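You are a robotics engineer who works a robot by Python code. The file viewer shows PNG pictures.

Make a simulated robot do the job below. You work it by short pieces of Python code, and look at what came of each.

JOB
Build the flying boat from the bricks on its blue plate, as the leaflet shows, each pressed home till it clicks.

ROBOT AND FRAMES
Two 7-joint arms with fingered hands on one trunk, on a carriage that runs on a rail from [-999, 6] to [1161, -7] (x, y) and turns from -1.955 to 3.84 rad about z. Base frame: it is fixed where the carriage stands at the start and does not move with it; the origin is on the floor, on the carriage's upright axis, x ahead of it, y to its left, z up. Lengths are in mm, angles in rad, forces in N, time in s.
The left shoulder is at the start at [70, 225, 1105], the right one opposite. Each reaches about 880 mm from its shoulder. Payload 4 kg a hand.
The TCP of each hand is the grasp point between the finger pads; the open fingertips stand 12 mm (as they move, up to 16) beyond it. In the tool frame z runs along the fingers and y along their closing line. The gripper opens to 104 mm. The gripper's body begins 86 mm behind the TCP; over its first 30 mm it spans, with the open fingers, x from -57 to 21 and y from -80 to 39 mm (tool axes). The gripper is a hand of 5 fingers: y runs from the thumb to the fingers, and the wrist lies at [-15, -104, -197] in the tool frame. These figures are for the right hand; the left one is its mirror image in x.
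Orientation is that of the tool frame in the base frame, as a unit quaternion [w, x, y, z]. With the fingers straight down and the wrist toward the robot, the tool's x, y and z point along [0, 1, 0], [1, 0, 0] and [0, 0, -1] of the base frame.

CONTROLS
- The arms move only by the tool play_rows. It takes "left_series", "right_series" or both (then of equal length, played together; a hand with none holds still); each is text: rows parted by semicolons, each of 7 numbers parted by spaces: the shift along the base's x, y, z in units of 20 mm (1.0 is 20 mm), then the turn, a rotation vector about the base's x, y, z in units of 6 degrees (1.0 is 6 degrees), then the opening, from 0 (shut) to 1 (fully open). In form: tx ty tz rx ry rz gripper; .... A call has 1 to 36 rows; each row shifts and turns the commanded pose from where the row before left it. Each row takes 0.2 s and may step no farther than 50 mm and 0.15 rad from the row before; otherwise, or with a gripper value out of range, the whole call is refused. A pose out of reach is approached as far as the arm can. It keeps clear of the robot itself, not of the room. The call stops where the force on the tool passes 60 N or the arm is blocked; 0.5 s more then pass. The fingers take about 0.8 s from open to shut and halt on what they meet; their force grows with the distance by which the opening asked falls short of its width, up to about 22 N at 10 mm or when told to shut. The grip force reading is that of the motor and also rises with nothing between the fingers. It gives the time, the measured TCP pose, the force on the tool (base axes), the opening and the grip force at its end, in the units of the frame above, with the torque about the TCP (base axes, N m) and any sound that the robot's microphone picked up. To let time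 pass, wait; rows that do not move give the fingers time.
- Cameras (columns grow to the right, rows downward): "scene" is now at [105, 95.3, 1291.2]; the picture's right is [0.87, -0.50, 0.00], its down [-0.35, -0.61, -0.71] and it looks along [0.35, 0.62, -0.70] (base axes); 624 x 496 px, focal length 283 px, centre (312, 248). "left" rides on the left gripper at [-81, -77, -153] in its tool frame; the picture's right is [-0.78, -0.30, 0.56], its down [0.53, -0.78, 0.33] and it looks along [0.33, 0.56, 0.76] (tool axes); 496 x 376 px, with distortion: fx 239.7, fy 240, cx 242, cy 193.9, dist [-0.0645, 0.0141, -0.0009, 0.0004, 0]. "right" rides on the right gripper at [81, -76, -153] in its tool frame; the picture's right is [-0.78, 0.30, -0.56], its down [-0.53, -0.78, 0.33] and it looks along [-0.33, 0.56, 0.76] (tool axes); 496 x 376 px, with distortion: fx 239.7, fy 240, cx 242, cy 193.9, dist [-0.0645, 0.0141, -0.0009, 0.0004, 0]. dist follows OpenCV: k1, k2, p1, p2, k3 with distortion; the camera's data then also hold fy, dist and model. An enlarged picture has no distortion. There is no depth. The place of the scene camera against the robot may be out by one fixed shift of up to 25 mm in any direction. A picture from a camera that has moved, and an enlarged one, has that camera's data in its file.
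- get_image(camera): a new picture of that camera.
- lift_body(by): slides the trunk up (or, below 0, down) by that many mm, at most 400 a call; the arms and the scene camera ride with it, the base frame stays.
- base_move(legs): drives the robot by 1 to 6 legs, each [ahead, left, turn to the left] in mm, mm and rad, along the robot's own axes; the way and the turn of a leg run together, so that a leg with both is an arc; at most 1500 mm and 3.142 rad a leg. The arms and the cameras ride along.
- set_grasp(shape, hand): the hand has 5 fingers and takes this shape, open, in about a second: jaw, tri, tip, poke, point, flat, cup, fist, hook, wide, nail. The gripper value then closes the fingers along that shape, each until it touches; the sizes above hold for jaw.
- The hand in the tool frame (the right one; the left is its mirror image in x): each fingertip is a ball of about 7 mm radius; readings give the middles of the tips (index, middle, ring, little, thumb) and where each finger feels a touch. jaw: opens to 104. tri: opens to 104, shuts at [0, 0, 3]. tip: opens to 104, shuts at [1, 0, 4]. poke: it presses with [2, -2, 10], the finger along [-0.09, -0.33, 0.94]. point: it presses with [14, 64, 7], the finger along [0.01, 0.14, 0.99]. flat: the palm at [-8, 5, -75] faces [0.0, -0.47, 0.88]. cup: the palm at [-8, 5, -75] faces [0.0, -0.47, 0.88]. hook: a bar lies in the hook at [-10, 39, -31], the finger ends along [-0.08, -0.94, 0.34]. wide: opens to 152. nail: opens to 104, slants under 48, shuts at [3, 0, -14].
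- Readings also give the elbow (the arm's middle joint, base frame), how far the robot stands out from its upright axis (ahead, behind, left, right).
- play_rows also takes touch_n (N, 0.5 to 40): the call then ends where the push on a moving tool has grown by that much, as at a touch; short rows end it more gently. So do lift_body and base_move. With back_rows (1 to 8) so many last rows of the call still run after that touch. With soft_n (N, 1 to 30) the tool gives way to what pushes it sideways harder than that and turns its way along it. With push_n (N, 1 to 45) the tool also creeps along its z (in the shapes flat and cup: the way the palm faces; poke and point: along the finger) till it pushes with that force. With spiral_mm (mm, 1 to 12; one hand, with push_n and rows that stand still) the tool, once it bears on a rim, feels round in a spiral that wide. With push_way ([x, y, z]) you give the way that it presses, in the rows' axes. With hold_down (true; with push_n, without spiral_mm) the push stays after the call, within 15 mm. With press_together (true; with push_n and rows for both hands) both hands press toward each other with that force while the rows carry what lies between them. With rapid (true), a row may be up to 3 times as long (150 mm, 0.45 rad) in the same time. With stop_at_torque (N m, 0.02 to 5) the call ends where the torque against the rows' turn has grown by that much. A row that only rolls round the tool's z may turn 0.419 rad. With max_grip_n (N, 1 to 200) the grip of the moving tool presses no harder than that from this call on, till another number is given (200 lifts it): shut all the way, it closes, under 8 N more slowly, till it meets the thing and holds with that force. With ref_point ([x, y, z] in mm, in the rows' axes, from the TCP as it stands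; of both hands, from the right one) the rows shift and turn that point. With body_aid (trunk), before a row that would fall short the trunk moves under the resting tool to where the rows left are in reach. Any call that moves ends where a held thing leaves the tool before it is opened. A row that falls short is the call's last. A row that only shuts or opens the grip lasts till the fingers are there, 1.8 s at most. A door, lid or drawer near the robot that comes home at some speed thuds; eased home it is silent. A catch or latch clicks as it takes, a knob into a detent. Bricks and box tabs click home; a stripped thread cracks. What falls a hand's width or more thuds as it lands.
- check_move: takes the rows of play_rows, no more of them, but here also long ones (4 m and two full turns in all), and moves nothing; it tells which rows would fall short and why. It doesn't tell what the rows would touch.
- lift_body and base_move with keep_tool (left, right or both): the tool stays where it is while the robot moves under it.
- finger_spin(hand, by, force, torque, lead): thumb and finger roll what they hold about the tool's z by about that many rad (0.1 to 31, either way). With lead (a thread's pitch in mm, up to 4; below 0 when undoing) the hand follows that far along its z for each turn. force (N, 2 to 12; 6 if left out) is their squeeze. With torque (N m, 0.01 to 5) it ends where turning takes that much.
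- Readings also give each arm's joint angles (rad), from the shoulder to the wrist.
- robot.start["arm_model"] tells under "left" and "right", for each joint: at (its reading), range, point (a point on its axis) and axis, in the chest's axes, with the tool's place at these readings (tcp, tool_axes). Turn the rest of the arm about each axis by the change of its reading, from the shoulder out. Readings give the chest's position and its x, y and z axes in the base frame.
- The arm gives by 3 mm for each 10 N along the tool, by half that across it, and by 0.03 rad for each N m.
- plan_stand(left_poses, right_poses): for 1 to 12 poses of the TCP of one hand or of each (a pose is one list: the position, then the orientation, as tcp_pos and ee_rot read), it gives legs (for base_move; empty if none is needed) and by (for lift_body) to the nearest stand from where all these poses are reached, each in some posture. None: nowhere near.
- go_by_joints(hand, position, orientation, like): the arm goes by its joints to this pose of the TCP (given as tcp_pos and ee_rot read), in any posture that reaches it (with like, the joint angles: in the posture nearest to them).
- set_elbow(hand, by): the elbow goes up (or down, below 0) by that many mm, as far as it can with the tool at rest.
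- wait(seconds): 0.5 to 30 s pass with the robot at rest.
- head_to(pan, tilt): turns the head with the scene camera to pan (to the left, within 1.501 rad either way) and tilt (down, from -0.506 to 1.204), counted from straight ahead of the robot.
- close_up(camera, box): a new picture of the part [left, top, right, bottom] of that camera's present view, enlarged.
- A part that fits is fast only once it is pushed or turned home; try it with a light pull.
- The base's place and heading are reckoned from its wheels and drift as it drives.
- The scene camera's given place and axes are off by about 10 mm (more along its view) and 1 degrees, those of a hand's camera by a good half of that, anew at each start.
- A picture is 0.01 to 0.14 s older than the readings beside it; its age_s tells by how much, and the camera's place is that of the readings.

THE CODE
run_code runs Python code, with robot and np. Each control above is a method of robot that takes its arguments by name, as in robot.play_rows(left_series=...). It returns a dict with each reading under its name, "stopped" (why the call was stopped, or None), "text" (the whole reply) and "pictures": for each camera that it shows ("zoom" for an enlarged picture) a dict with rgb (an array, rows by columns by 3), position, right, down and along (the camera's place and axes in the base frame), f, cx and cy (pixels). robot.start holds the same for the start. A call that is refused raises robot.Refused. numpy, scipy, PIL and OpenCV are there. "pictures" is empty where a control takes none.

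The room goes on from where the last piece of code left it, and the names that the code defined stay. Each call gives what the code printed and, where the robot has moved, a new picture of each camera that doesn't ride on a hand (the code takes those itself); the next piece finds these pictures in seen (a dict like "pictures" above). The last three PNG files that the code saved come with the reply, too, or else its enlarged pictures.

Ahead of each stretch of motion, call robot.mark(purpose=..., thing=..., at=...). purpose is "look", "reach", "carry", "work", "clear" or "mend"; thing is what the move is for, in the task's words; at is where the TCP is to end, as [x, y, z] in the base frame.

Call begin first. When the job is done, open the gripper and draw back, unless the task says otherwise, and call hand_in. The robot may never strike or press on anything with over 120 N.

Request:
begin()

```text
The code runs in /workdir/runs/start0.
time: 0.0
left_tcp_pos: [374.5, 416.0, 1133.9]
left_ee_rot: [0.0, 0.708, 0.707, 0.0]
left_force: [-0.3, 0.3, 0.0]
left_torque: [0.0, 0.0, -0.01]
left_width: 103.8
left_finger_force: 0.0
left_shape: jaw
left_fingertips: [[-6.7, 58.1, 3.2], [10.7, 58.8, 4.7], [28.3, 60.0, 0.4], [42.4, 56.9, -18.7], [0.3, -60.1, 1.8]]
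left_joint angles: [1.004, 1.691, -0.237, 2.093, 1.73, -1.621, 0.49]
left_elbow: [48.3, 563.6, 1141.8]
right_tcp_pos: [447.0, 66.4, 1055.4]
right_ee_rot: [0.0, 0.707, 0.707, 0.0]
right_force: [-0.4, -0.5, 0.7]
right_torque: [0.01, -0.01, -0.01]
right_width: 103.5
right_finger_force: 0.0
right_shape: jaw
right_fingertips: [[5.3, 57.7, 2.6], [-10.9, 59.0, 3.8], [-27.6, 58.7, -0.2], [-42.4, 56.7, -18.5], [0.3, -59.1, 1.4]]
right_joint angles: [1.981, 0.183, -1.487, 1.908, -1.777, 1.682, -1.438]
right_elbow: [378.7, -265.0, 1241.6]
trunk travel left (down, up): [-600.0, 340.0]
robot x, y, heading: [-1.3, 2.1, 0.003]
stands out: [1382.0, 1219.0, 633.0, 326.0]
chest position: [0.7, 0.6, 1104.4]
chest axes: [[1.0, 0.0, 0.0], [0.0, 1.0, 0.0], [0.0, 0.0, 1.0]]
head pan, tilt: [1.047, 0.78]
at 0 s; pictures: scene
```

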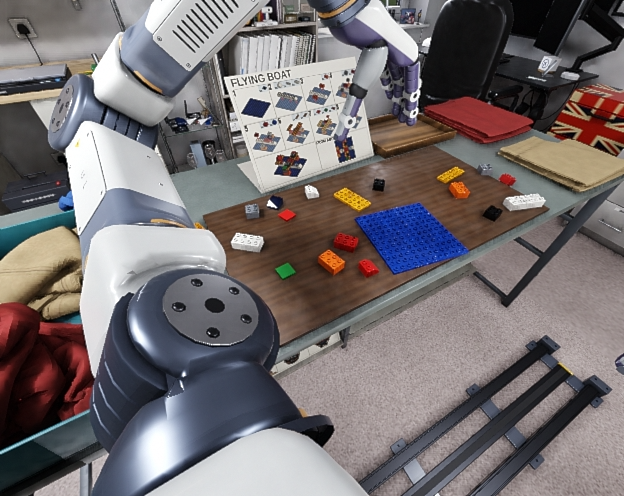

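```python
import numpy as np, json
from PIL import Image
print(robot.start.keys())
for k,v in robot.start.items():
    if k not in('pictures','text'): print(k,v)
p=robot.start['pictures']['scene']
print({k:v for k,v in p.items() if k!='rgb'})
r=robot.close_up(camera='scene',box=[215,50,385,195])
print(r['text'])
print({k:v for k,v in r['pictures']['zoom'].items() if k!='rgb'}, r['pictures']['zoom']['rgb'].shape)
```

```text
dict_keys(['stopped', 'text', 'time', 'left_tcp_pos', 'left_ee_rot', 'left_force', 'left_torque', 'left_width', 'left_finger_force', 'left_shape', 'left_fingertips', 'left_joint angles', 'left_elbow', 'right_tcp_pos', 'right_ee_rot', 'right_force', 'right_torque', 'right_width', 'right_finger_force', 'right_shape', 'right_fingertips', 'right_joint angles', 'right_elbow', 'trunk travel left (down, up)', 'robot x, y, heading', 'stands out', 'chest position', 'chest axes', 'head pan, tilt', 'pictures', 'arm_model'])
stopped None
time 0.0
left_tcp_pos [374.5, 416.0, 1133.9]
left_ee_rot [0.0, 0.708, 0.707, 0.0]
left_force [-0.3, 0.3, 0.0]
left_torque [0.0, 0.0, -0.01]
left_width 103.8
left_finger_force 0.0
left_shape jaw
left_fingertips [[-6.7, 58.1, 3.2], [10.7, 58.8, 4.7], [28.3, 60.0, 0.4], [42.4, 56.9, -18.7], [0.3, -60.1, 1.8]]
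left_joint angles [1.004, 1.691, -0.237, 2.093, 1.73, -1.621, 0.49]
left_elbow [48.3, 563.6, 1141.8]
right_tcp_pos [447.0, 66.4, 1055.4]
right_ee_rot [0.0, 0.707, 0.707, 0.0]
right_force [-0.4, -0.5, 0.7]
right_torque [0.01, -0.01, -0.01]
right_width 103.5
right_finger_force 0.0
right_shape jaw
right_fingertips [[5.3, 57.7, 2.6], [-10.9, 59.0, 3.8], [-27.6, 58.7, -0.2], [-42.4, 56.7, -18.5], [0.3, -59.1, 1.4]]
right_joint angles [1.981, 0.183, -1.487, 1.908, -1.777, 1.682, -1.438]
right_elbow [378.7, -265.0, 1241.6]
trunk travel left (down, up) [-600.0, 340.0]
robot x, y, heading [-1.3, 2.1, 0.003]
stands out [1382.0, 1219.0, 633.0, 326.0]
chest position [0.7, 0.6, 1104.4]
chest axes [[1.0, 0.0, 0.0], [0.0, 1.0, 0.0], [0.0, 0.0, 1.0]]
head pan, tilt [1.047, 0.78]
arm_model {'left': {'at': [1.00409, 1.69087, -0.23736, 2.09213, 1.7298, -1.62089, 0.49026], 'range': [[-1.15192, 2.96706], [-0.40143, 2.56563], [-2.56563, 2.56563], [0.03491, 2.51327], [-2.86234, 2.86234], [-2.00713, 2.00713], [-3.00197, 3.00197]], 'point': [[70.0, 155.0, 0.0], [70.0, 225.0, 0.0], [59.7, 326.3, 6.6], [50.0, 563.1, 35.8], [124.4, 532.5, 102.2], [271.0, 430.2, 226.3], [304.1, 430.2, 182.4]], 'axis': [[0.0, -1.0, 0.0], [0.5368, 0.0, 0.8437], [0.101, -0.9928, -0.0643], [0.6879, 0.1164, -0.7164], [-0.6736, 0.47, -0.5704], [-0.3758, -0.8824, -0.2833], [-0.6019, -0.0001, 0.7986]], 'slides': [False, False, False, False, False, False, False], 'tcp': [375.4, 415.2, 29.1], 'tool_axes': [[-0.0003, 1.0, -0.0002], [1.0, 0.0003, 0.0001], [0.0001, -0.0002, -1.0]]}, 'right': {'at': [1.9806, 0.18361, -1.48737, 1.90817, -1.77692, 1.6832, -1.4385], 'range': [[-1.15192, 2.96706], [-0.40143, 2.56563], [-2.56563, 2.56563], [0.03491, 2.51327], [-2.86234, 2.86234], [-2.00713, 2.00713], [-3.00197, 3.00197]], 'point': [[70.0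, -155.0, 0.0], [70.0, -225.0, 0.0], [162.0, -243.6, 40.0], [379.3, -267.5, 136.2], [379.5, -163.6, 145.7], [342.0, 50.8, 148.1], [375.1, 50.8, 104.1]], 'axis': [[0.0, -1.0, 0.0], [0.3985, 0.0, -0.9172], [0.9018, -0.1825, 0.3918], [-0.411, -0.082, 0.9079], [-0.1724, 0.985, 0.0109], [-0.7921, -0.132, -0.5959], [0.6012, 0.0001, -0.7991]], 'slides': [False, False, False, False, False, False, False], 'tcp': [446.3, 65.8, -49.3], 'tool_axes': [[-0.0001, 1.0, 0.0001], [1.0, 0.0001, -0.0008], [-0.0008, 0.0001, -1.0]]}}
{'position': array([ 105. ,   95.3, 1291.2]), 'right': array([ 0.8664, -0.4993,  0.    ]), 'down': array([-0.3514, -0.6097, -0.7104]), 'along': array([ 0.3547,  0.6156, -0.7038]), 'f': 283.1, 'cx': 312.0, 'cy': 248.0, 'age_s': 0.034}
3.42 times; it has an f, cx and cy of its own
{'position': array([ 105. ,   95.3, 1291.2]), 'right': array([ 0.8664, -0.4993,  0.    ]), 'down': array([-0.3514, -0.6097, -0.7104]), 'along': array([ 0.3547,  0.6156, -0.7038]), 'f': 968.5, 'cx': 353.0, 'cy': 677.3, 'age_s': 0.034} (496, 624, 3)
at 0 s; pictures: 002_zoom.png
```

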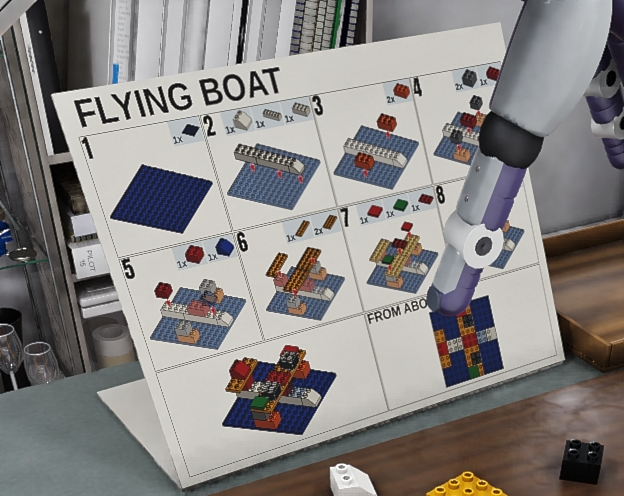

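```python
import cv2
def save(a,name,s=1):
    im=Image.fromarray(np.asarray(a).astype(np.uint8))
    if s!=1: im=im.resize((int(im.width*s),int(im.height*s)),Image.LANCZOS)
    im.save(name)
L=robot.get_image(camera='left'); R=robot.get_image(camera='right')
print({k:v for k,v in L['pictures']['left'].items() if k!='rgb'})
save(L['pictures']['left']['rgb'],'l.png',2); save(R['pictures']['right']['rgb'],'r.png',2)
z=robot.close_up(camera='scene',box=[220,130,560,310])
save(z['pictures']['zoom']['rgb'],'z.png',2)
```

```text
{'position': array([ 299. ,  334.4, 1288.1]), 'right': array([-0.2962, -0.7766, -0.5559]), 'down': array([-0.7768,  0.5346, -0.3329]), 'along': array([ 0.5558,  0.3332, -0.7616]), 'f': 239.7, 'cx': 242.0, 'cy': 193.9, 'fy': 240.0, 'dist': array([-0.0645,  0.0141, -0.0009,  0.0004,  0.    ]), 'model': 'radial', 'age_s': 0.035}
at 0 s; pictures: l.png, r.png, z.png
```

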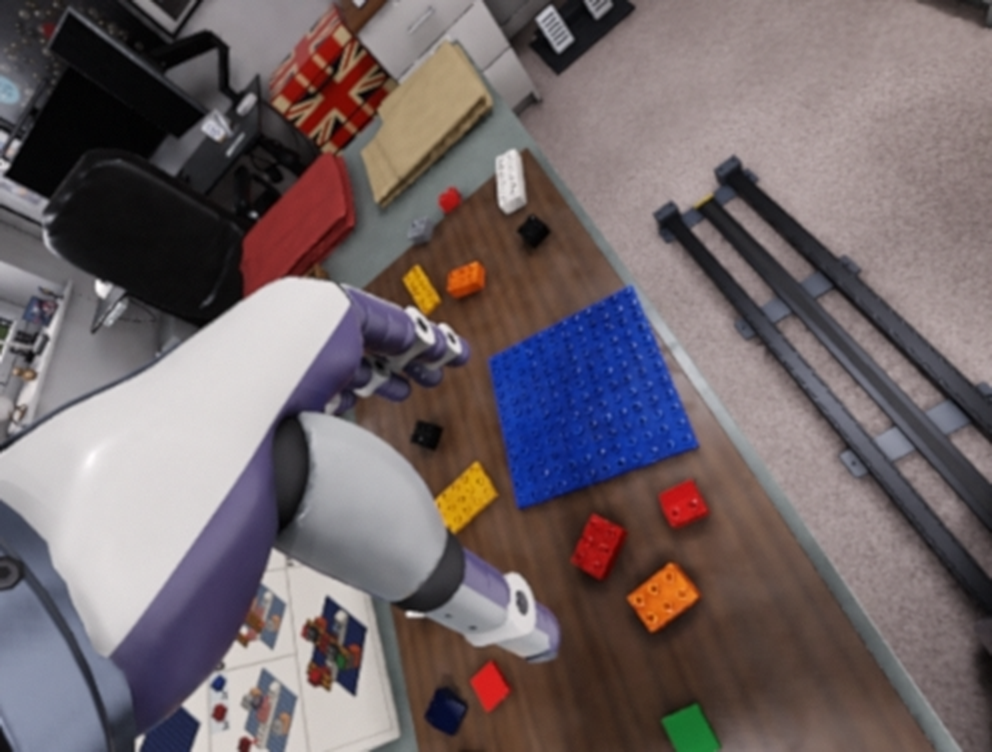

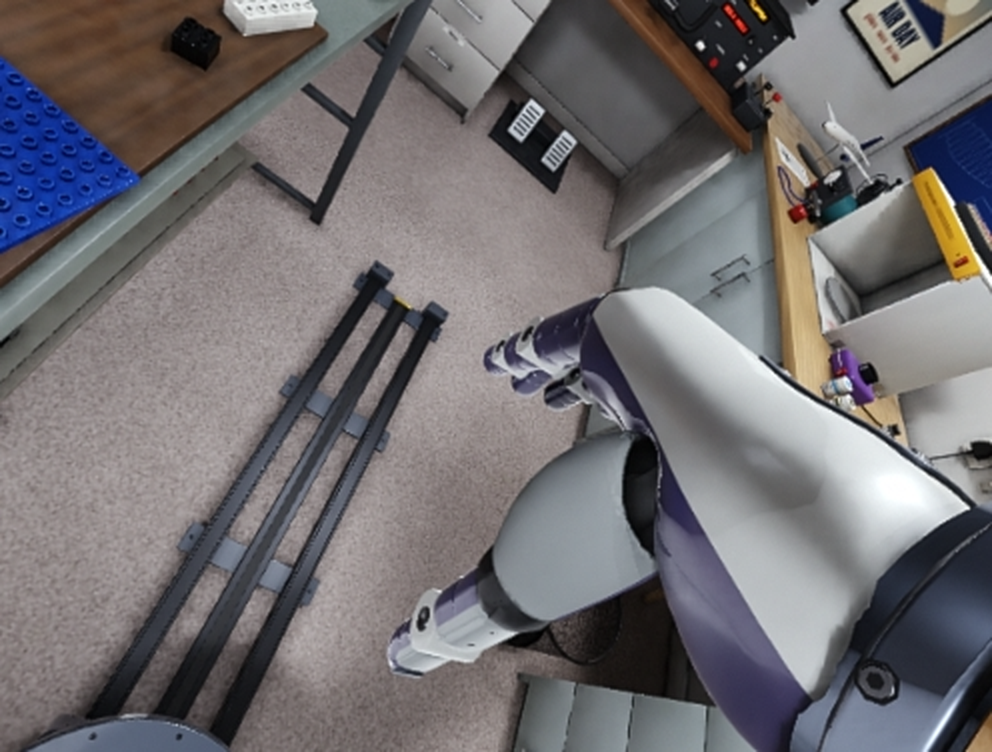

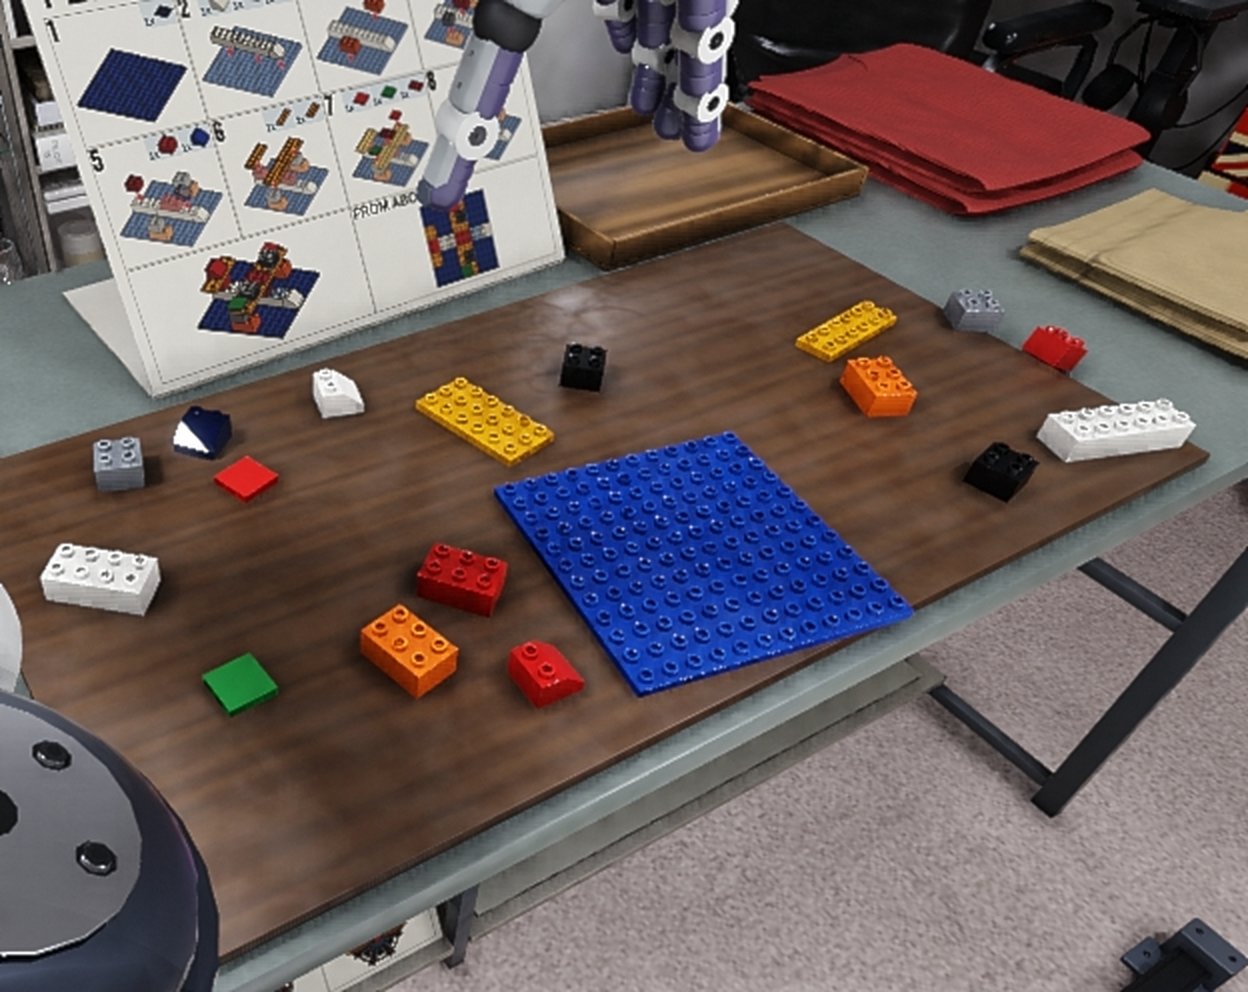

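```python
def zoom(cam,box,name=None,s=2):
    z=robot.close_up(camera=cam,box=[float(b) for b in box])['pictures']['zoom']
    if name: save(z['rgb'],name,s)
    return z
a=zoom('scene',[225,75,310,135],'a.png')
b=zoom('scene',[290,65,375,130],'b.png')
c=zoom('scene',[238,110,320,185],'c.png')
```

```text
at 0 s; pictures: a.png, b.png, c.png
```

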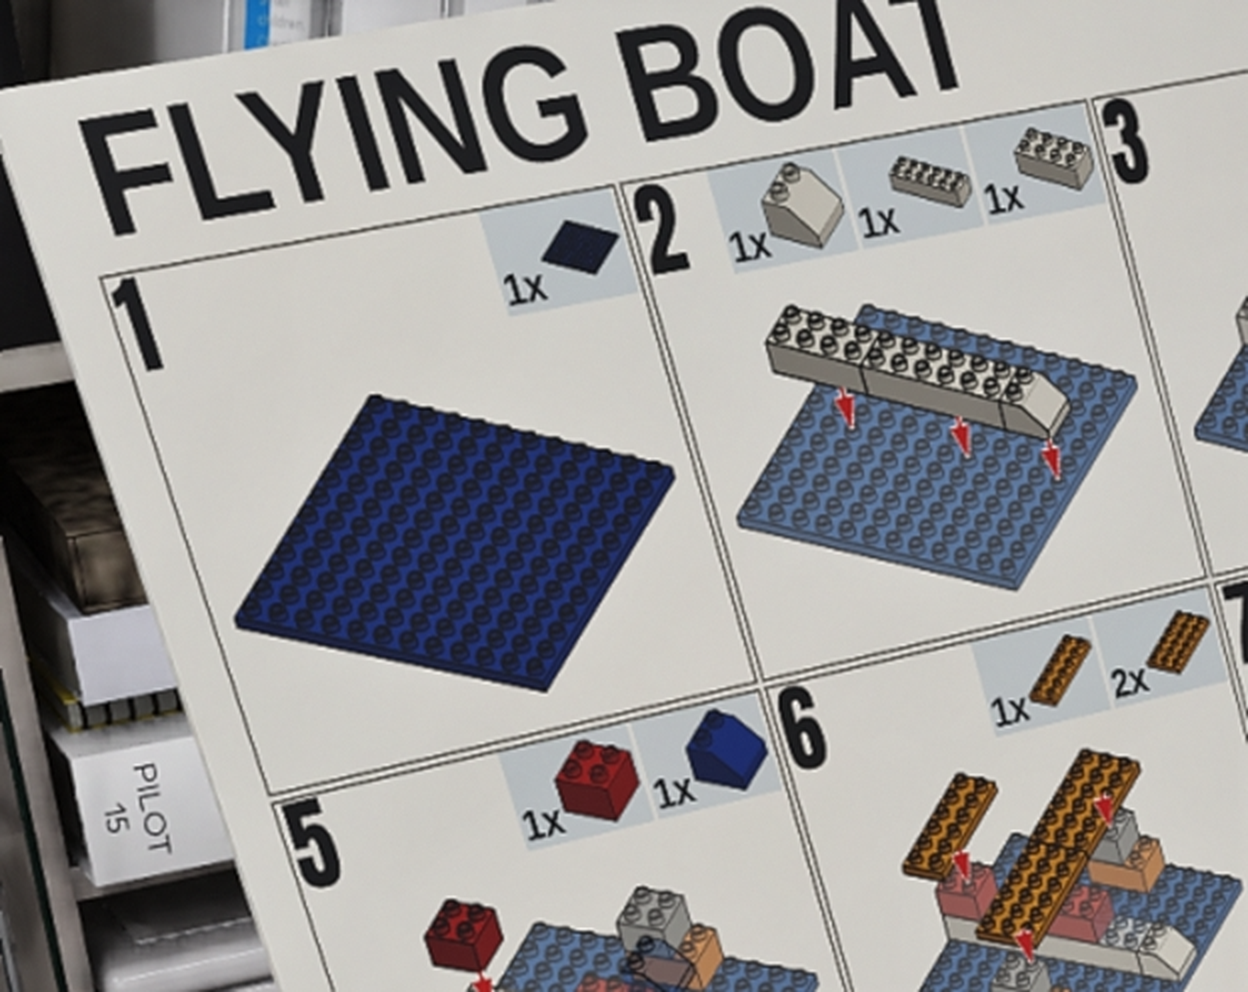

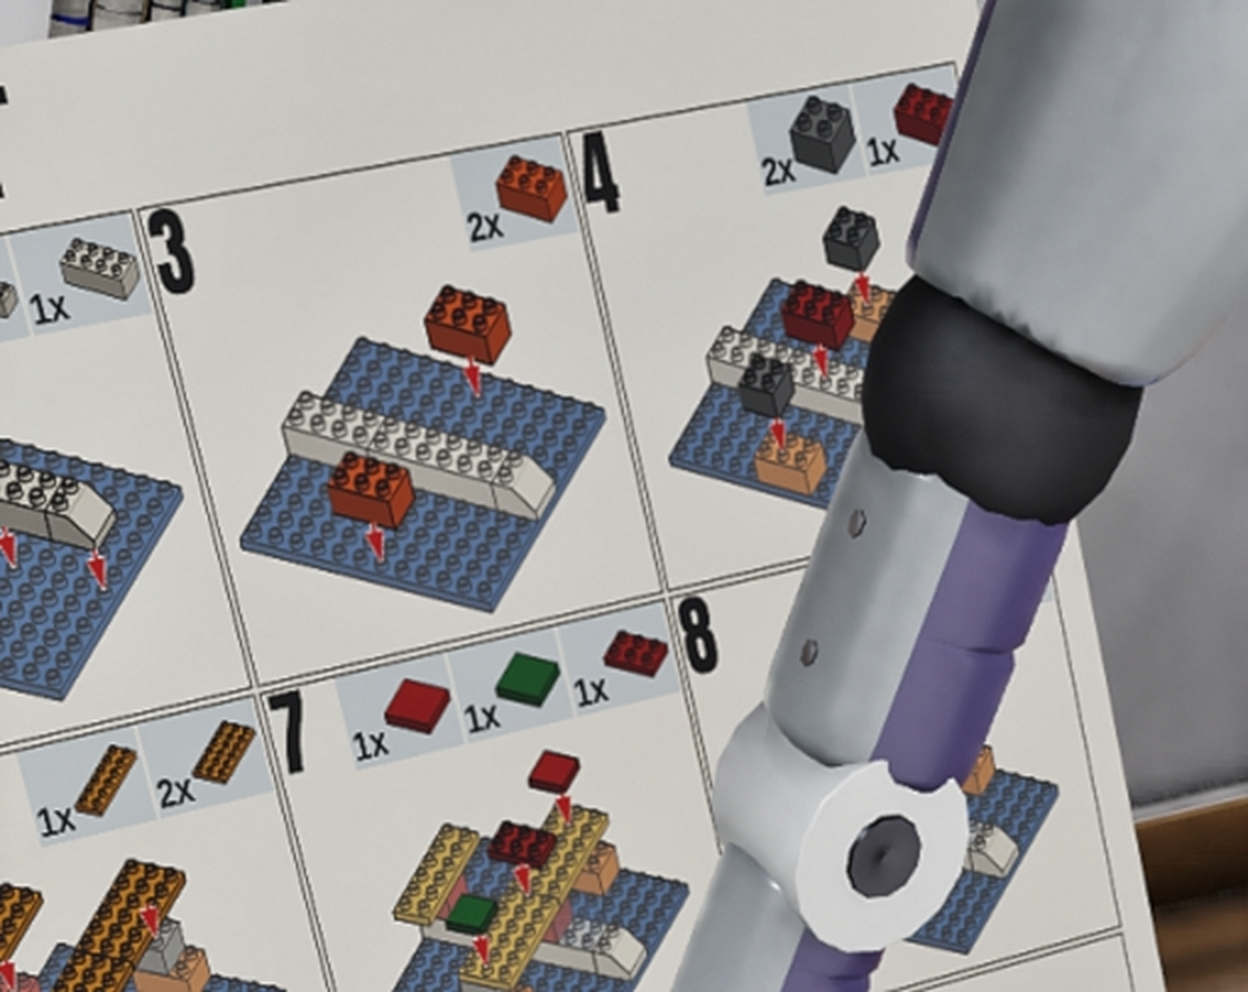

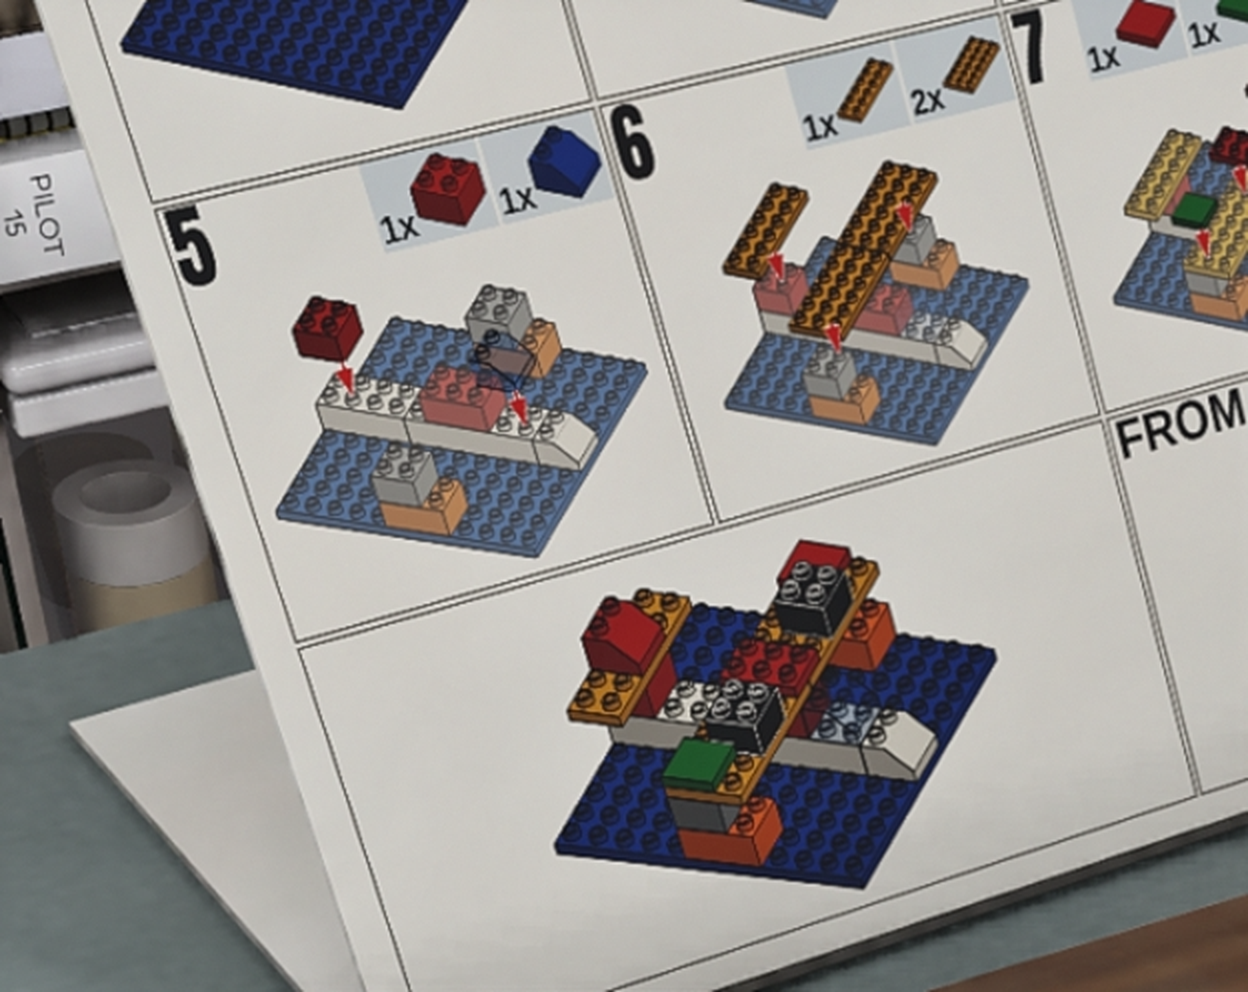

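```python
def ray(p,u,v):
    if 'dist' in p and p.get('dist') is not None:
        K=np.array([[p['f'],0,p['cx']],[0,p.get('fy',p['f']),p['cy']],[0,0,1]])
        x,y=cv2.undistortPoints(np.array([[[u,v]]],float),K,np.array(p['dist'],float))[0,0]
    else:
        x=(u-p['cx'])/p['f']; y=(v-p['cy'])/p['f']
    d=np.array(p['along'])+x*np.array(p['right'])+y*np.array(p['down'])
    return np.array(p['position'],float),d/np.linalg.norm(d)
def onz(p,u,v,z):
    o,d=ray(p,u,v); return o+d*(z-o[2])/d[2]
def tri(*rays):
    A=np.zeros((3,3));b=np.zeros(3)
    for o,d in rays:
        M=np.eye(3)-np.outer(d,d);A+=M;b+=M@o
    X=np.linalg.solve(A,b)
    return X,[round(float(np.linalg.norm(np.cross(X-o,d))),1) for o,d in rays]
np.set_printoptions(precision=2,suppress=True,linewidth=160)
Z0=z['pictures']['zoom']; L0=L['pictures']['left']
pairs=[((496,487),(519,507)),((734,433),(490,358)),((912,611),(633,285)),((640,692),(697,447))]
C=[]
for (a,b) in pairs:
    X,e=tri(ray(Z0,a[0]/2,a[1]/2),ray(L0,b[0]/2,b[1]/2));print(X,e);C.append(X)
print([np.linalg.norm(C[i]-C[(i+1)%4]) for i in range(4)])
a=zoom('scene',[305,120,380,175],'a.png')
b=zoom('left',[70,270,210,376],'b.png')
c=zoom('scene',[180,170,330,300],'c.png')
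```

```text
[477.29 536.77 839.13] [7.9, 7.9]
[676.89 508.43 827.88] [8.9, 8.9]
[646.4  317.15 820.25] [5.8, 5.8]
[447.82 351.79 825.11] [7.5, 7.5]
[np.float64(201.9126349940386), np.float64(193.85192370835847), np.float64(201.6361542150244), np.float64(187.83519718552586)]
at 0 s; pictures: a.png, b.png, c.png
```

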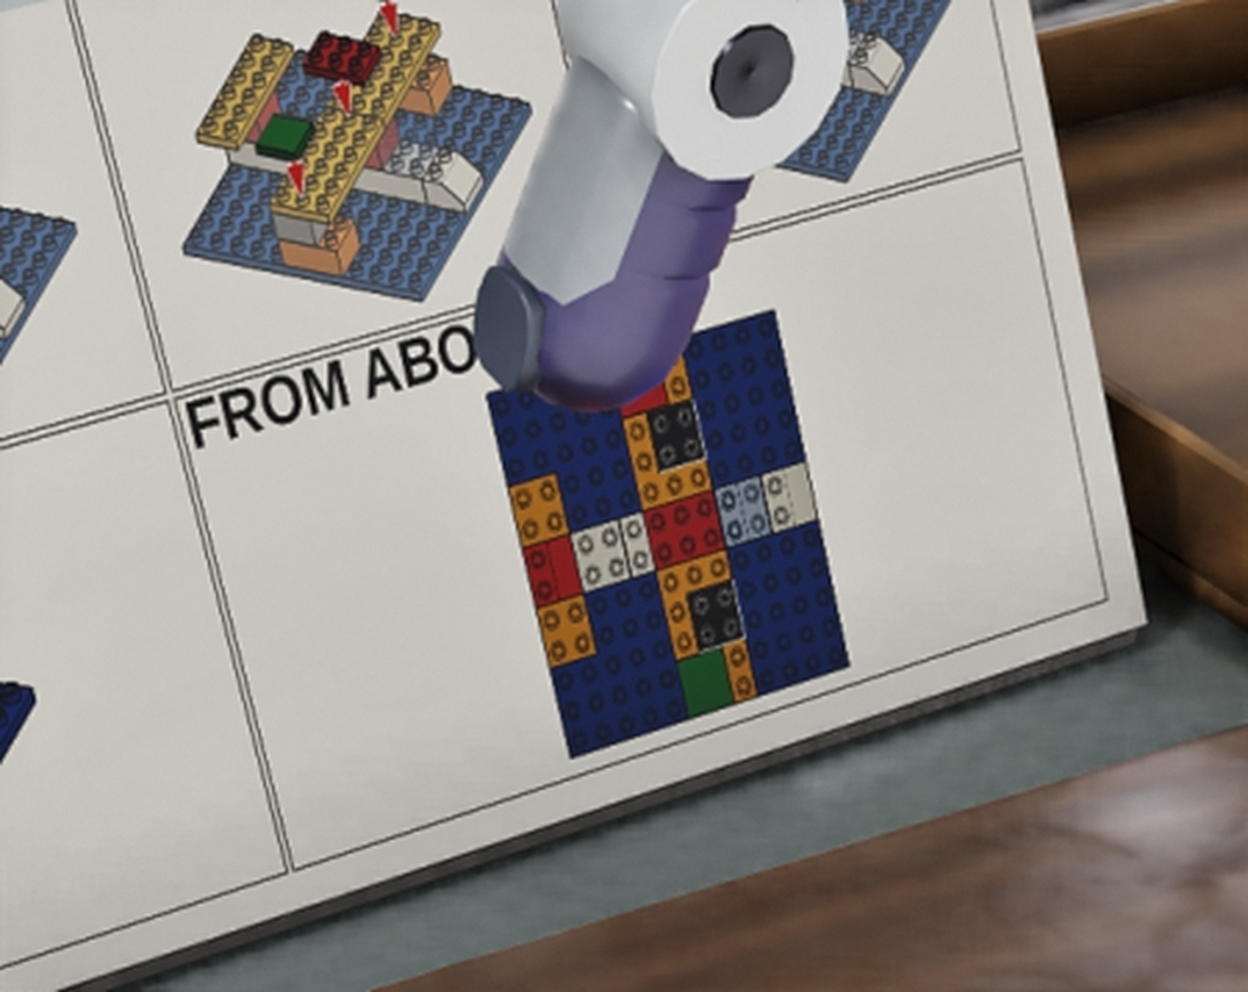

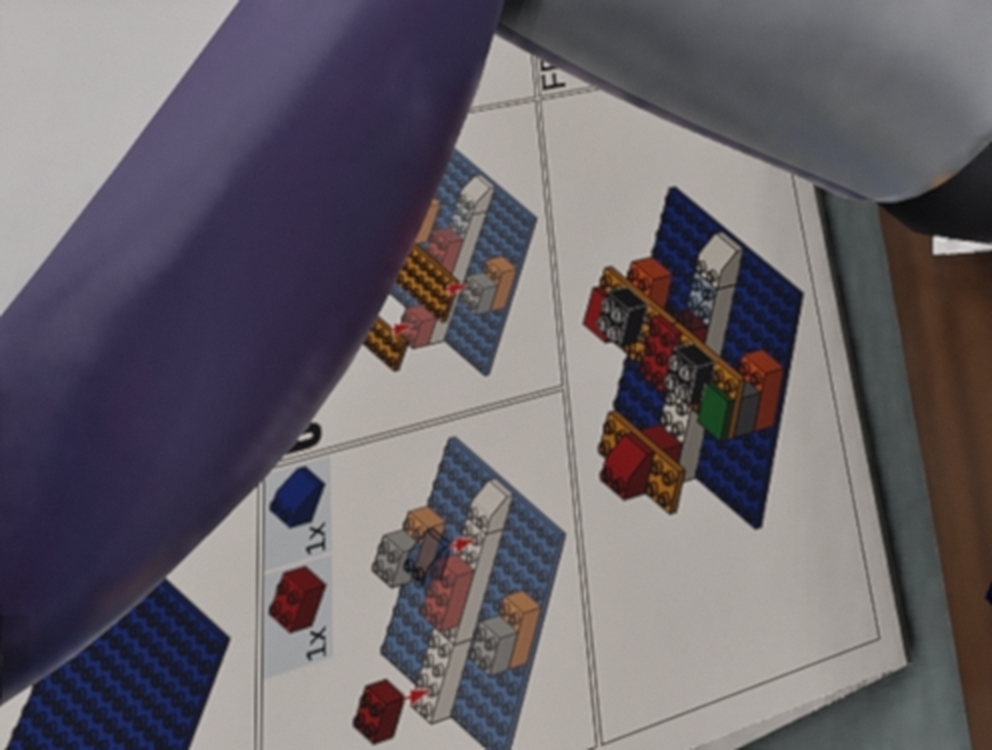

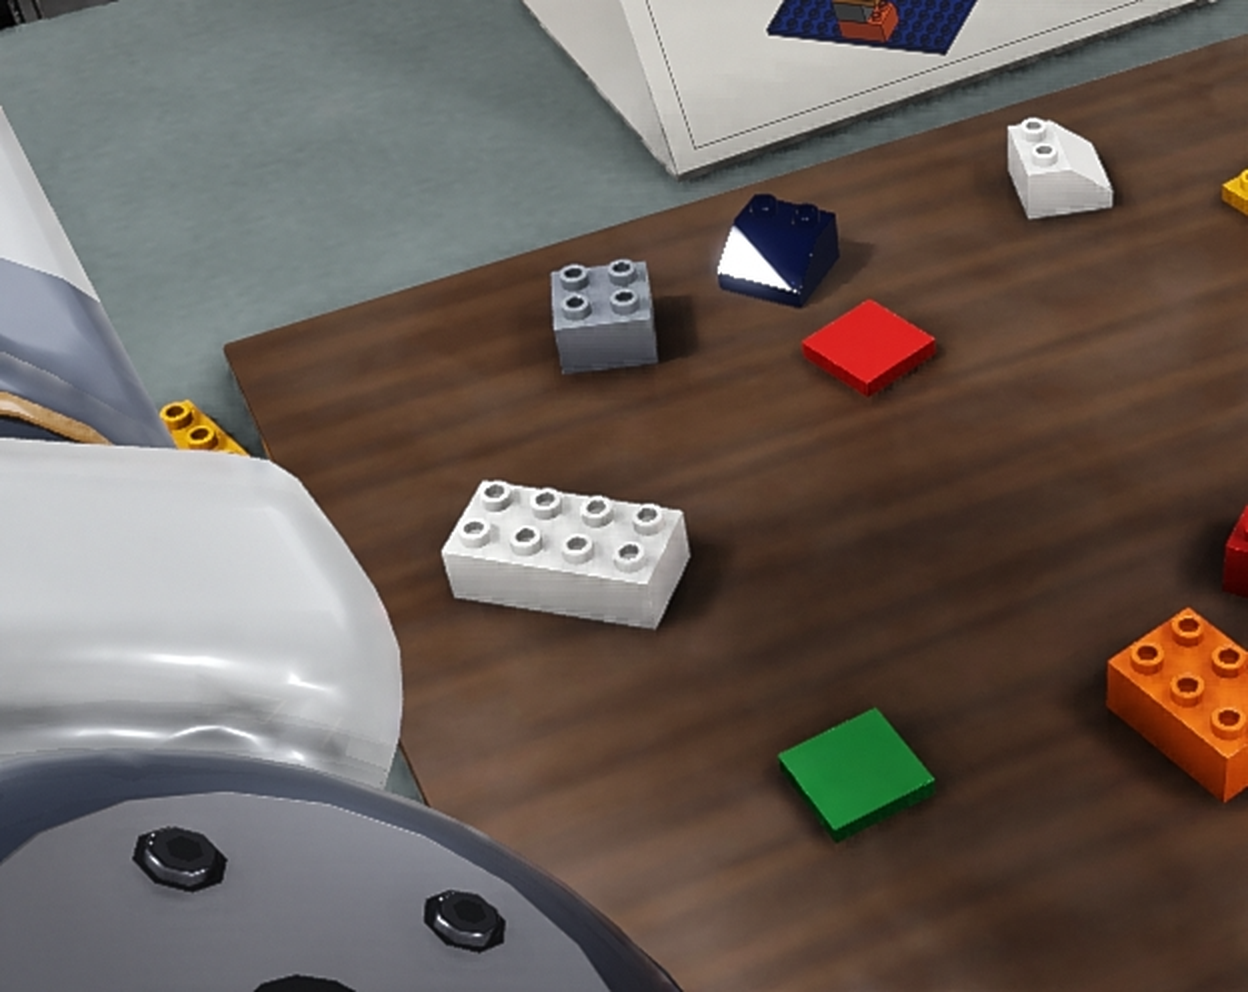

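```python
S0=robot.start['pictures']['scene']
for n,(u,v) in dict(leafBL=(262,194),leafBR=(374,156),leafback=(237,165),edge1=(280,355),edge2=(560,210),matNR=(548,208),matFL=(204,215),matFR=(433,145),tray=(386,156),w26=(524,203),grey=(486,171),r22=(507,181),y36=(200,222),w24=(247,243)).items():
    print(n,onz(S0,u,v,822))
# leaflet top
o,d=ray(S0,223,77)
for y in (700,750,800,850): print('leaf TL',o+d*(y-o[1])/d[1])
o,d=ray(S0,353,56)
for y in (700,750,800,850): print('leaf TR',o+d*(y-o[1])/d[1])
for n,(u,v) in dict(box1=(0,232),box2=(72,209),box3=(0,480),box4=(92,440)).items():
    print(n,onz(S0,u,v,822),onz(S0,u,v,950))
from scipy.spatial.transform import Rotation as Rot
AM=robot.start['arm_model']
def fk(hand,q,full=False):
    m=AM[hand];Rm=np.eye(3);t=np.zeros(3);pts=[];axs=[]
    for i in range(7):
        a=np.array(m['axis'][i]);a=a/np.linalg.norm(a);p=np.array(m['point'][i])
        pts.append(Rm@p+t);axs.append(Rm@a)
        Ri=Rot.from_rotvec(a*(q[i]-m['at'][i])).as_matrix()
        t=Rm@(p-Ri@p)+t;Rm=Rm@Ri
    P=Rm@np.array(m['tcp'])+t;T=Rm@np.array(m['tool_axes']).T
    return (P,T,np.array(pts),np.array(axs)) if full else (P,T)
for h in('left','right'):
    P,T,pts,axs=fk(h,AM[h]['at'],True);print(h,P,np.linalg.norm(np.diff(pts,axis=0),axis=1))
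print([m for m in dir(robot) if not m.startswith('_')])
```

```text
leafBL [326.85 772.38 822.  ]
leafBR [758.43 794.12 822.  ]
leafback [321.07 972.71 822.  ]
edge1 [164.82 308.4  822.  ]
edge2 [1000.18  295.83  822.  ]
matNR [981.   317.31 822.  ]
matFL [154.22 758.04 822.  ]
matFR [1003.56  752.76  822.  ]
tray [794.87 773.12 822.  ]
w26 [946.21 364.18 822.  ]
grey [1008.14  531.39  822.  ]
r22 [1011.25  459.66  822.  ]
y36 [137.48 733.92 822.  ]
w24 [214.95 598.27 822.  ]
leaf TL [ 261.14  700.   1145.6 ]
leaf TL [ 274.05  750.   1133.56]
leaf TL [ 286.96  800.   1121.52]
leaf TL [ 299.87  850.   1109.48]
leaf TR [ 559.1   700.   1150.89]
leaf TR [ 596.64  750.   1139.29]
leaf TR [ 634.19  800.   1127.69]
leaf TR [ 671.74  850.   1116.09]
box1 [-305.26  943.93  822.  ] [-193.34  712.42  950.  ]
box2 [-151.61  964.79  822.  ] [-81.6  727.59 950.  ]
box3 [-219.04  338.38  822.  ] [-130.64  272.07  950.  ]
box4 [-115.4   328.84  822.  ] [-55.27 265.13 950.  ]
left [375.4 415.2  29.1] [ 70.   102.04 238.79 104.31 217.62  54.98]
right [446.3  65.8 -49.3] [ 70.   102.03 238.84 104.33 217.67  55.06]
['Refused', 'start']
at 0 s; pictures: none, as the robot has not moved
```

```python
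from scipy.optimize import least_squares
def Rdown(psi):
    c,s=np.cos(np.radians(psi)),np.sin(np.radians(psi))
    y=np.array([c,s,0]);z=np.array([0,0,-1.]);return np.column_stack([np.cross(y,z),y,z])
def quat(Rm):
    x,y,z,w=Rot.from_matrix(Rm).as_quat();return [float(w),float(x),float(y),float(z)]
def q2R(q): return Rot.from_quat([q[1],q[2],q[3],q[0]]).as_matrix()
def ik(hand,P,T,q0,n=60):
    rg=np.array(AM[hand]['range']);q=np.array(q0,float);mid=rg.mean(1);half=(rg[:,1]-rg[:,0])/2
    for i in range(n):
        p,t,pts,axs=fk(hand,q,True)
        e=np.r_[(P-p)/300,Rot.from_matrix(T@t.T).as_rotvec()]
        J=np.vstack([np.cross(axs,p-pts).T/300,axs.T])
        Jp=J.T@np.linalg.inv(J@J.T+1e-3*np.eye(6))
        u=(q-mid)/half
        dq=Jp@e+(np.eye(7)-Jp@J)@(-0.25*u**5/half)
        m=np.abs(dq).max()
        if m>0.3:dq*=0.3/m
        q=np.clip(q+dq,rg[:,0],rg[:,1])
    p,t,pts,axs=fk(hand,q,True)
    err=np.linalg.norm(P-p)+300*np.linalg.norm(Rot.from_matrix(T@t.T).as_rotvec())
    return q,err,np.minimum(q-rg[:,0],rg[:,1]-q).min(),pts[3]
def Rz(a): return Rot.from_rotvec([0,0,a]).as_matrix()
import time
t0=time.time()
def scan(hand,P,bx,lift,psis):
    Rc=Rz(np.pi/2);c=np.array([bx,0,1104.4+lift]);out={}
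    for seq in ([p for p in psis if p>=90],[p for p in psis if p<=90][::-1]):
        q=AM[hand]['at']
        for ps in seq:
            q,e,m,el=ik(hand,Rc.T@(np.array(P)-c),Rc.T@Rdown(ps),q,25)
            out[ps]=(m if e<3 else -1)
    return ' '.join('%5.2f'%out[p] for p in psis)
psis=list(range(-60,211,30));print(' '*26,' '.join('%5d'%p for p in psis))
for lift in(0,120):
    for h,P in [('left',(560,430,850)),('right',(560,430,850)),('left',(300,690,835)),('left',(140,700,835)),('left',(380,420,835)),('right',(950,370,835)),('right',(1010,530,835)),('right',(640,650,835))]:
        print(lift,'%-5s'%h,'%-17s'%str(P),scan(h,P,560,lift,psis))
print(time.time()-t0)
```

```text
-60   -30     0    30    60    90   120   150   180   210
0 left  (560, 430, 850)    0.49  0.75  0.54  0.36  0.28  0.22  0.25  0.16 -1.00 -1.00
0 right (560, 430, 850)    0.31  0.26  0.30  0.36  0.43  0.31  0.28  0.36 -1.00 -1.00
0 left  (300, 690, 835)   -1.00 -1.00  0.38  0.72  0.87  0.73  0.48  0.23  0.07 -1.00
0 left  (140, 700, 835)   -1.00 -1.00 -1.00  0.13  0.82  0.88  0.70  0.43  0.24 -1.00
0 left  (380, 420, 835)    0.37  0.58  0.46  0.27  0.11  0.05  0.08  0.16 -1.00 -1.00
0 right (950, 370, 835)    0.11  0.06  0.05  0.05  0.02  0.11 -1.00 -1.00 -1.00 -1.00
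0 right (1010, 530, 835)   0.13  0.18  0.26  0.49  0.57  0.39 -1.00 -1.00 -1.00 -1.00
0 right (640, 650, 835)   -1.00 -1.00  0.22  0.40  0.61  0.67  0.47 -1.00 -1.00 -1.00
120 left  (560, 430, 850)    0.57  0.87  0.67  0.50  0.42  0.30 -1.00  0.01 -1.00 -1.00
120 right (560, 430, 850)    0.34  0.29  0.29  0.33  0.39  0.32  0.20  0.47 -1.00 -1.00
120 left  (300, 690, 835)   -1.00 -1.00 -1.00  0.74  1.04  0.99  0.70  0.42  0.28 -1.00
120 left  (140, 700, 835)   -1.00 -1.00 -1.00 -1.00  0.65  0.97  0.95  0.66  0.44 -1.00
120 left  (380, 420, 835)    0.49  0.76  0.61  0.43  0.29  0.24  0.20 -1.00 -1.00 -1.00
120 right (950, 370, 835)    0.27  0.21  0.24  0.17 -1.00  0.01 -1.00 -1.00 -1.00 -1.00
120 right (1010, 530, 835)   0.26  0.32  0.43  0.38  0.33  0.62 -1.00 -1.00 -1.00 -1.00
120 right (640, 650, 835)   -1.00 -1.00  0.26  0.47  0.54  0.47  0.57 -1.00 -1.00 -1.00
3.707319974899292
at 0 s; pictures: none, as the robot has not moved
```

```python
pre={}
for n,b in dict(A=[225,180,330,262],B=[265,220,385,300],C=[320,165,425,235],D=[430,150,550,230],E=[350,195,475,285]).items():
    pre[n]=zoom('scene',b)
def show(r):
    for k,v in r.items():
        if k in('pictures','text','arm_model','stands out','chest axes'):continue
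        print(k,v,end=' | ')
    print()
robot.mark(purpose='reach',thing='bricks and blue plate',at=[494,447,1055])
r=robot.base_move(legs=[[560,0,0],[0,0,1.568]]);print(r['text'])
r=robot.head_to(pan=0,tilt=0.75);show(r)
```

```text
time: 6.9
left_tcp_pos: [136.9, 366.7, 1134.3]
left_ee_rot: [0.001, -0.006, 1.0, 0.0]
left_force: [-0.3, -0.2, 0.1]
left_torque: [-0.02, 0.01, 0.0]
left_width: 103.8
left_finger_force: 0.0
left_shape: jaw
left_fingertips: [[-6.7, 58.1, 3.2], [10.7, 58.8, 4.7], [28.3, 60.0, 0.4], [42.4, 56.9, -18.7], [0.3, -60.1, 1.8]]
left_joint angles: [1.005, 1.693, -0.239, 2.093, 1.73, -1.62, 0.49]
left_elbow: [-4.3, 38.5, 1139.4]
right_tcp_pos: [487.6, 442.3, 1056.4]
right_ee_rot: [0.001, -0.005, 1.0, 0.0]
right_force: [-0.1, -0.1, -0.1]
right_torque: [0.03, 0.0, 0.0]
right_width: 103.5
right_finger_force: 0.1
right_shape: jaw
right_fingertips: [[5.3, 57.7, 2.6], [-10.9, 59.0, 3.8], [-27.6, 58.7, -0.2], [-42.4, 56.7, -18.5], [0.3, -59.1, 1.4]]
right_joint angles: [1.981, 0.183, -1.487, 1.908, -1.777, 1.684, -1.438]
right_elbow: [821.2, 380.5, 1239.0]
trunk travel left (down, up): [-600.0, 340.0]
robot x, y, heading: [558.1, -1.1, 1.581]
stands out: [522.0, 228.0, 1779.0, 825.0]
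chest position: [557.8, -3.2, 1104.0]
chest axes: [[-0.0113, 0.9999, 0.0002], [-0.9999, -0.0113, -0.0003], [-0.0003, -0.0002, 1.0]]
head pan, tilt: [1.047, 0.78]
stopped None | time 8.6 | left_tcp_pos [139.8, 367.8, 1134.7] | left_ee_rot [0.0, -0.005, 1.0, 0.0] | left_force [-0.5, -0.3, -0.1] | left_torque [0.02, 0.03, 0.01] | left_width 103.8 | left_finger_force 0.0 | left_shape jaw | left_fingertips [[-6.7, 58.1, 3.2], [10.7, 58.8, 4.7], [28.3, 60.0, 0.4], [42.4, 56.9, -18.7], [0.3, -60.1, 1.8]] | left_joint angles [1.004, 1.691, -0.237, 2.093, 1.73, -1.621, 0.49] | left_elbow [-6.8, 41.5, 1139.5] | right_tcp_pos [487.4, 442.2, 1055.6] | right_ee_rot [0.0, -0.005, 1.0, 0.0] | right_force [0.0, 0.1, 0.1] | right_torque [0.04, 0.0, 0.01] | right_width 103.5 | right_finger_force 0.1 | right_shape jaw | right_fingertips [[5.3, 57.7, 2.6], [-10.9, 59.0, 3.8], [-27.6, 58.7, -0.2], [-42.4, 56.7, -18.5], [0.3, -59.1, 1.4]] | right_joint angles [1.981, 0.183, -1.487, 1.908, -1.777, 1.682, -1.438] | right_elbow [823.2, 379.2, 1244.0] | trunk travel left (down, up) [-600.0, 340.0] | robot x, y, heading [558.1, -1.1, 1.581] | chest position [558.1, -3.0, 1104.0] | head pan, tilt [-0.002, 0.752] |
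at 9 s; pictures: scene, 014_zoom.png, 015_zoom.png, 016_zoom.png
```

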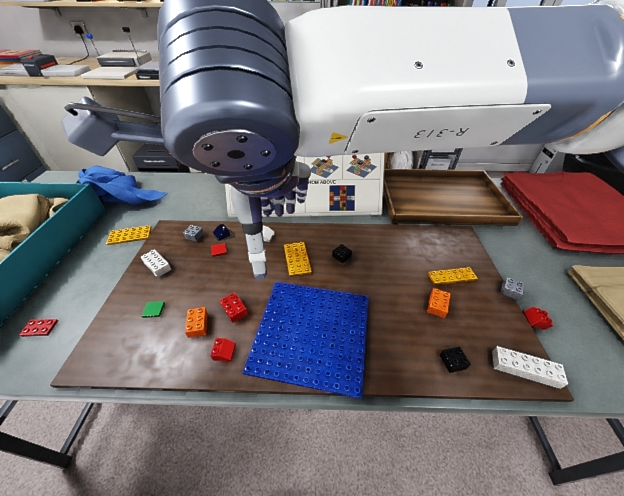

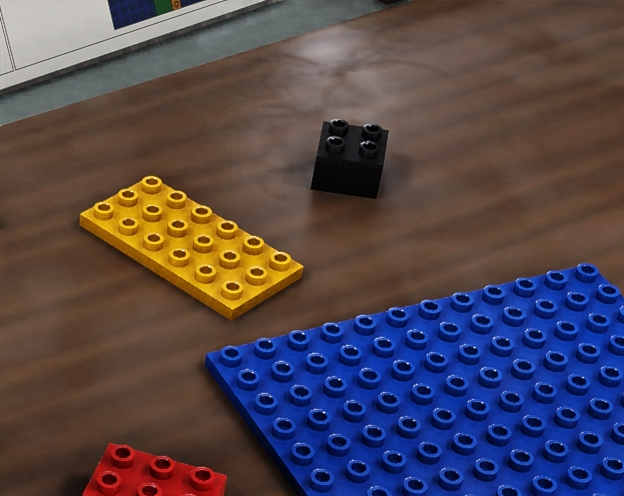

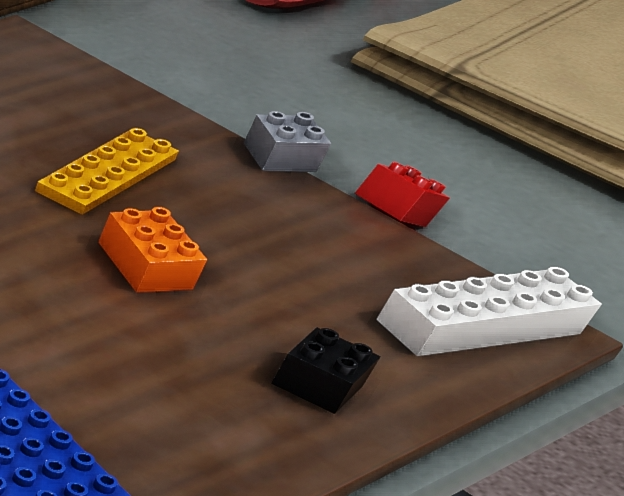

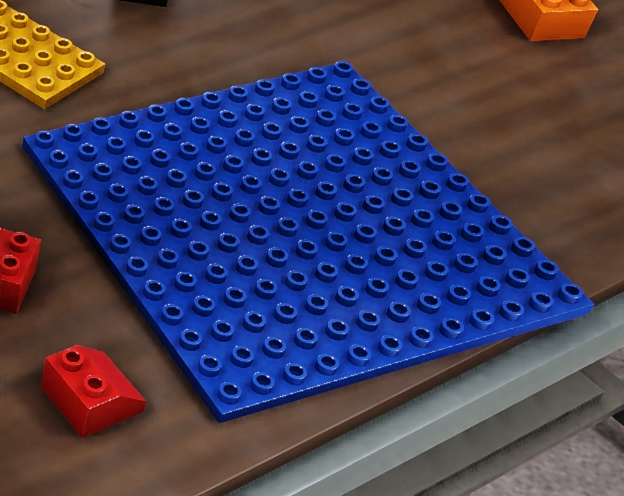

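```python
S1=seen['scene']
print({k:v for k,v in S1.items() if k!='rgb'})
L1=robot.get_image(camera='left')['pictures']['left']; R1=robot.get_image(camera='right')['pictures']['right']
save(L1['rgb'],'l.png',2); save(R1['rgb'],'r.png',2)
a=zoom('scene',[420,255,580,395],'a.png')
```

```text
{'position': array([ 556.9,  158.7, 1294.4]), 'right': array([1.  , 0.01, 0.  ]), 'down': array([ 0.01, -0.68, -0.73]), 'along': array([-0.01,  0.73, -0.68]), 'f': 283.1, 'cx': 312.0, 'cy': 248.0, 'age_s': 0.045}
at 9 s; pictures: l.png, r.png, a.png
```

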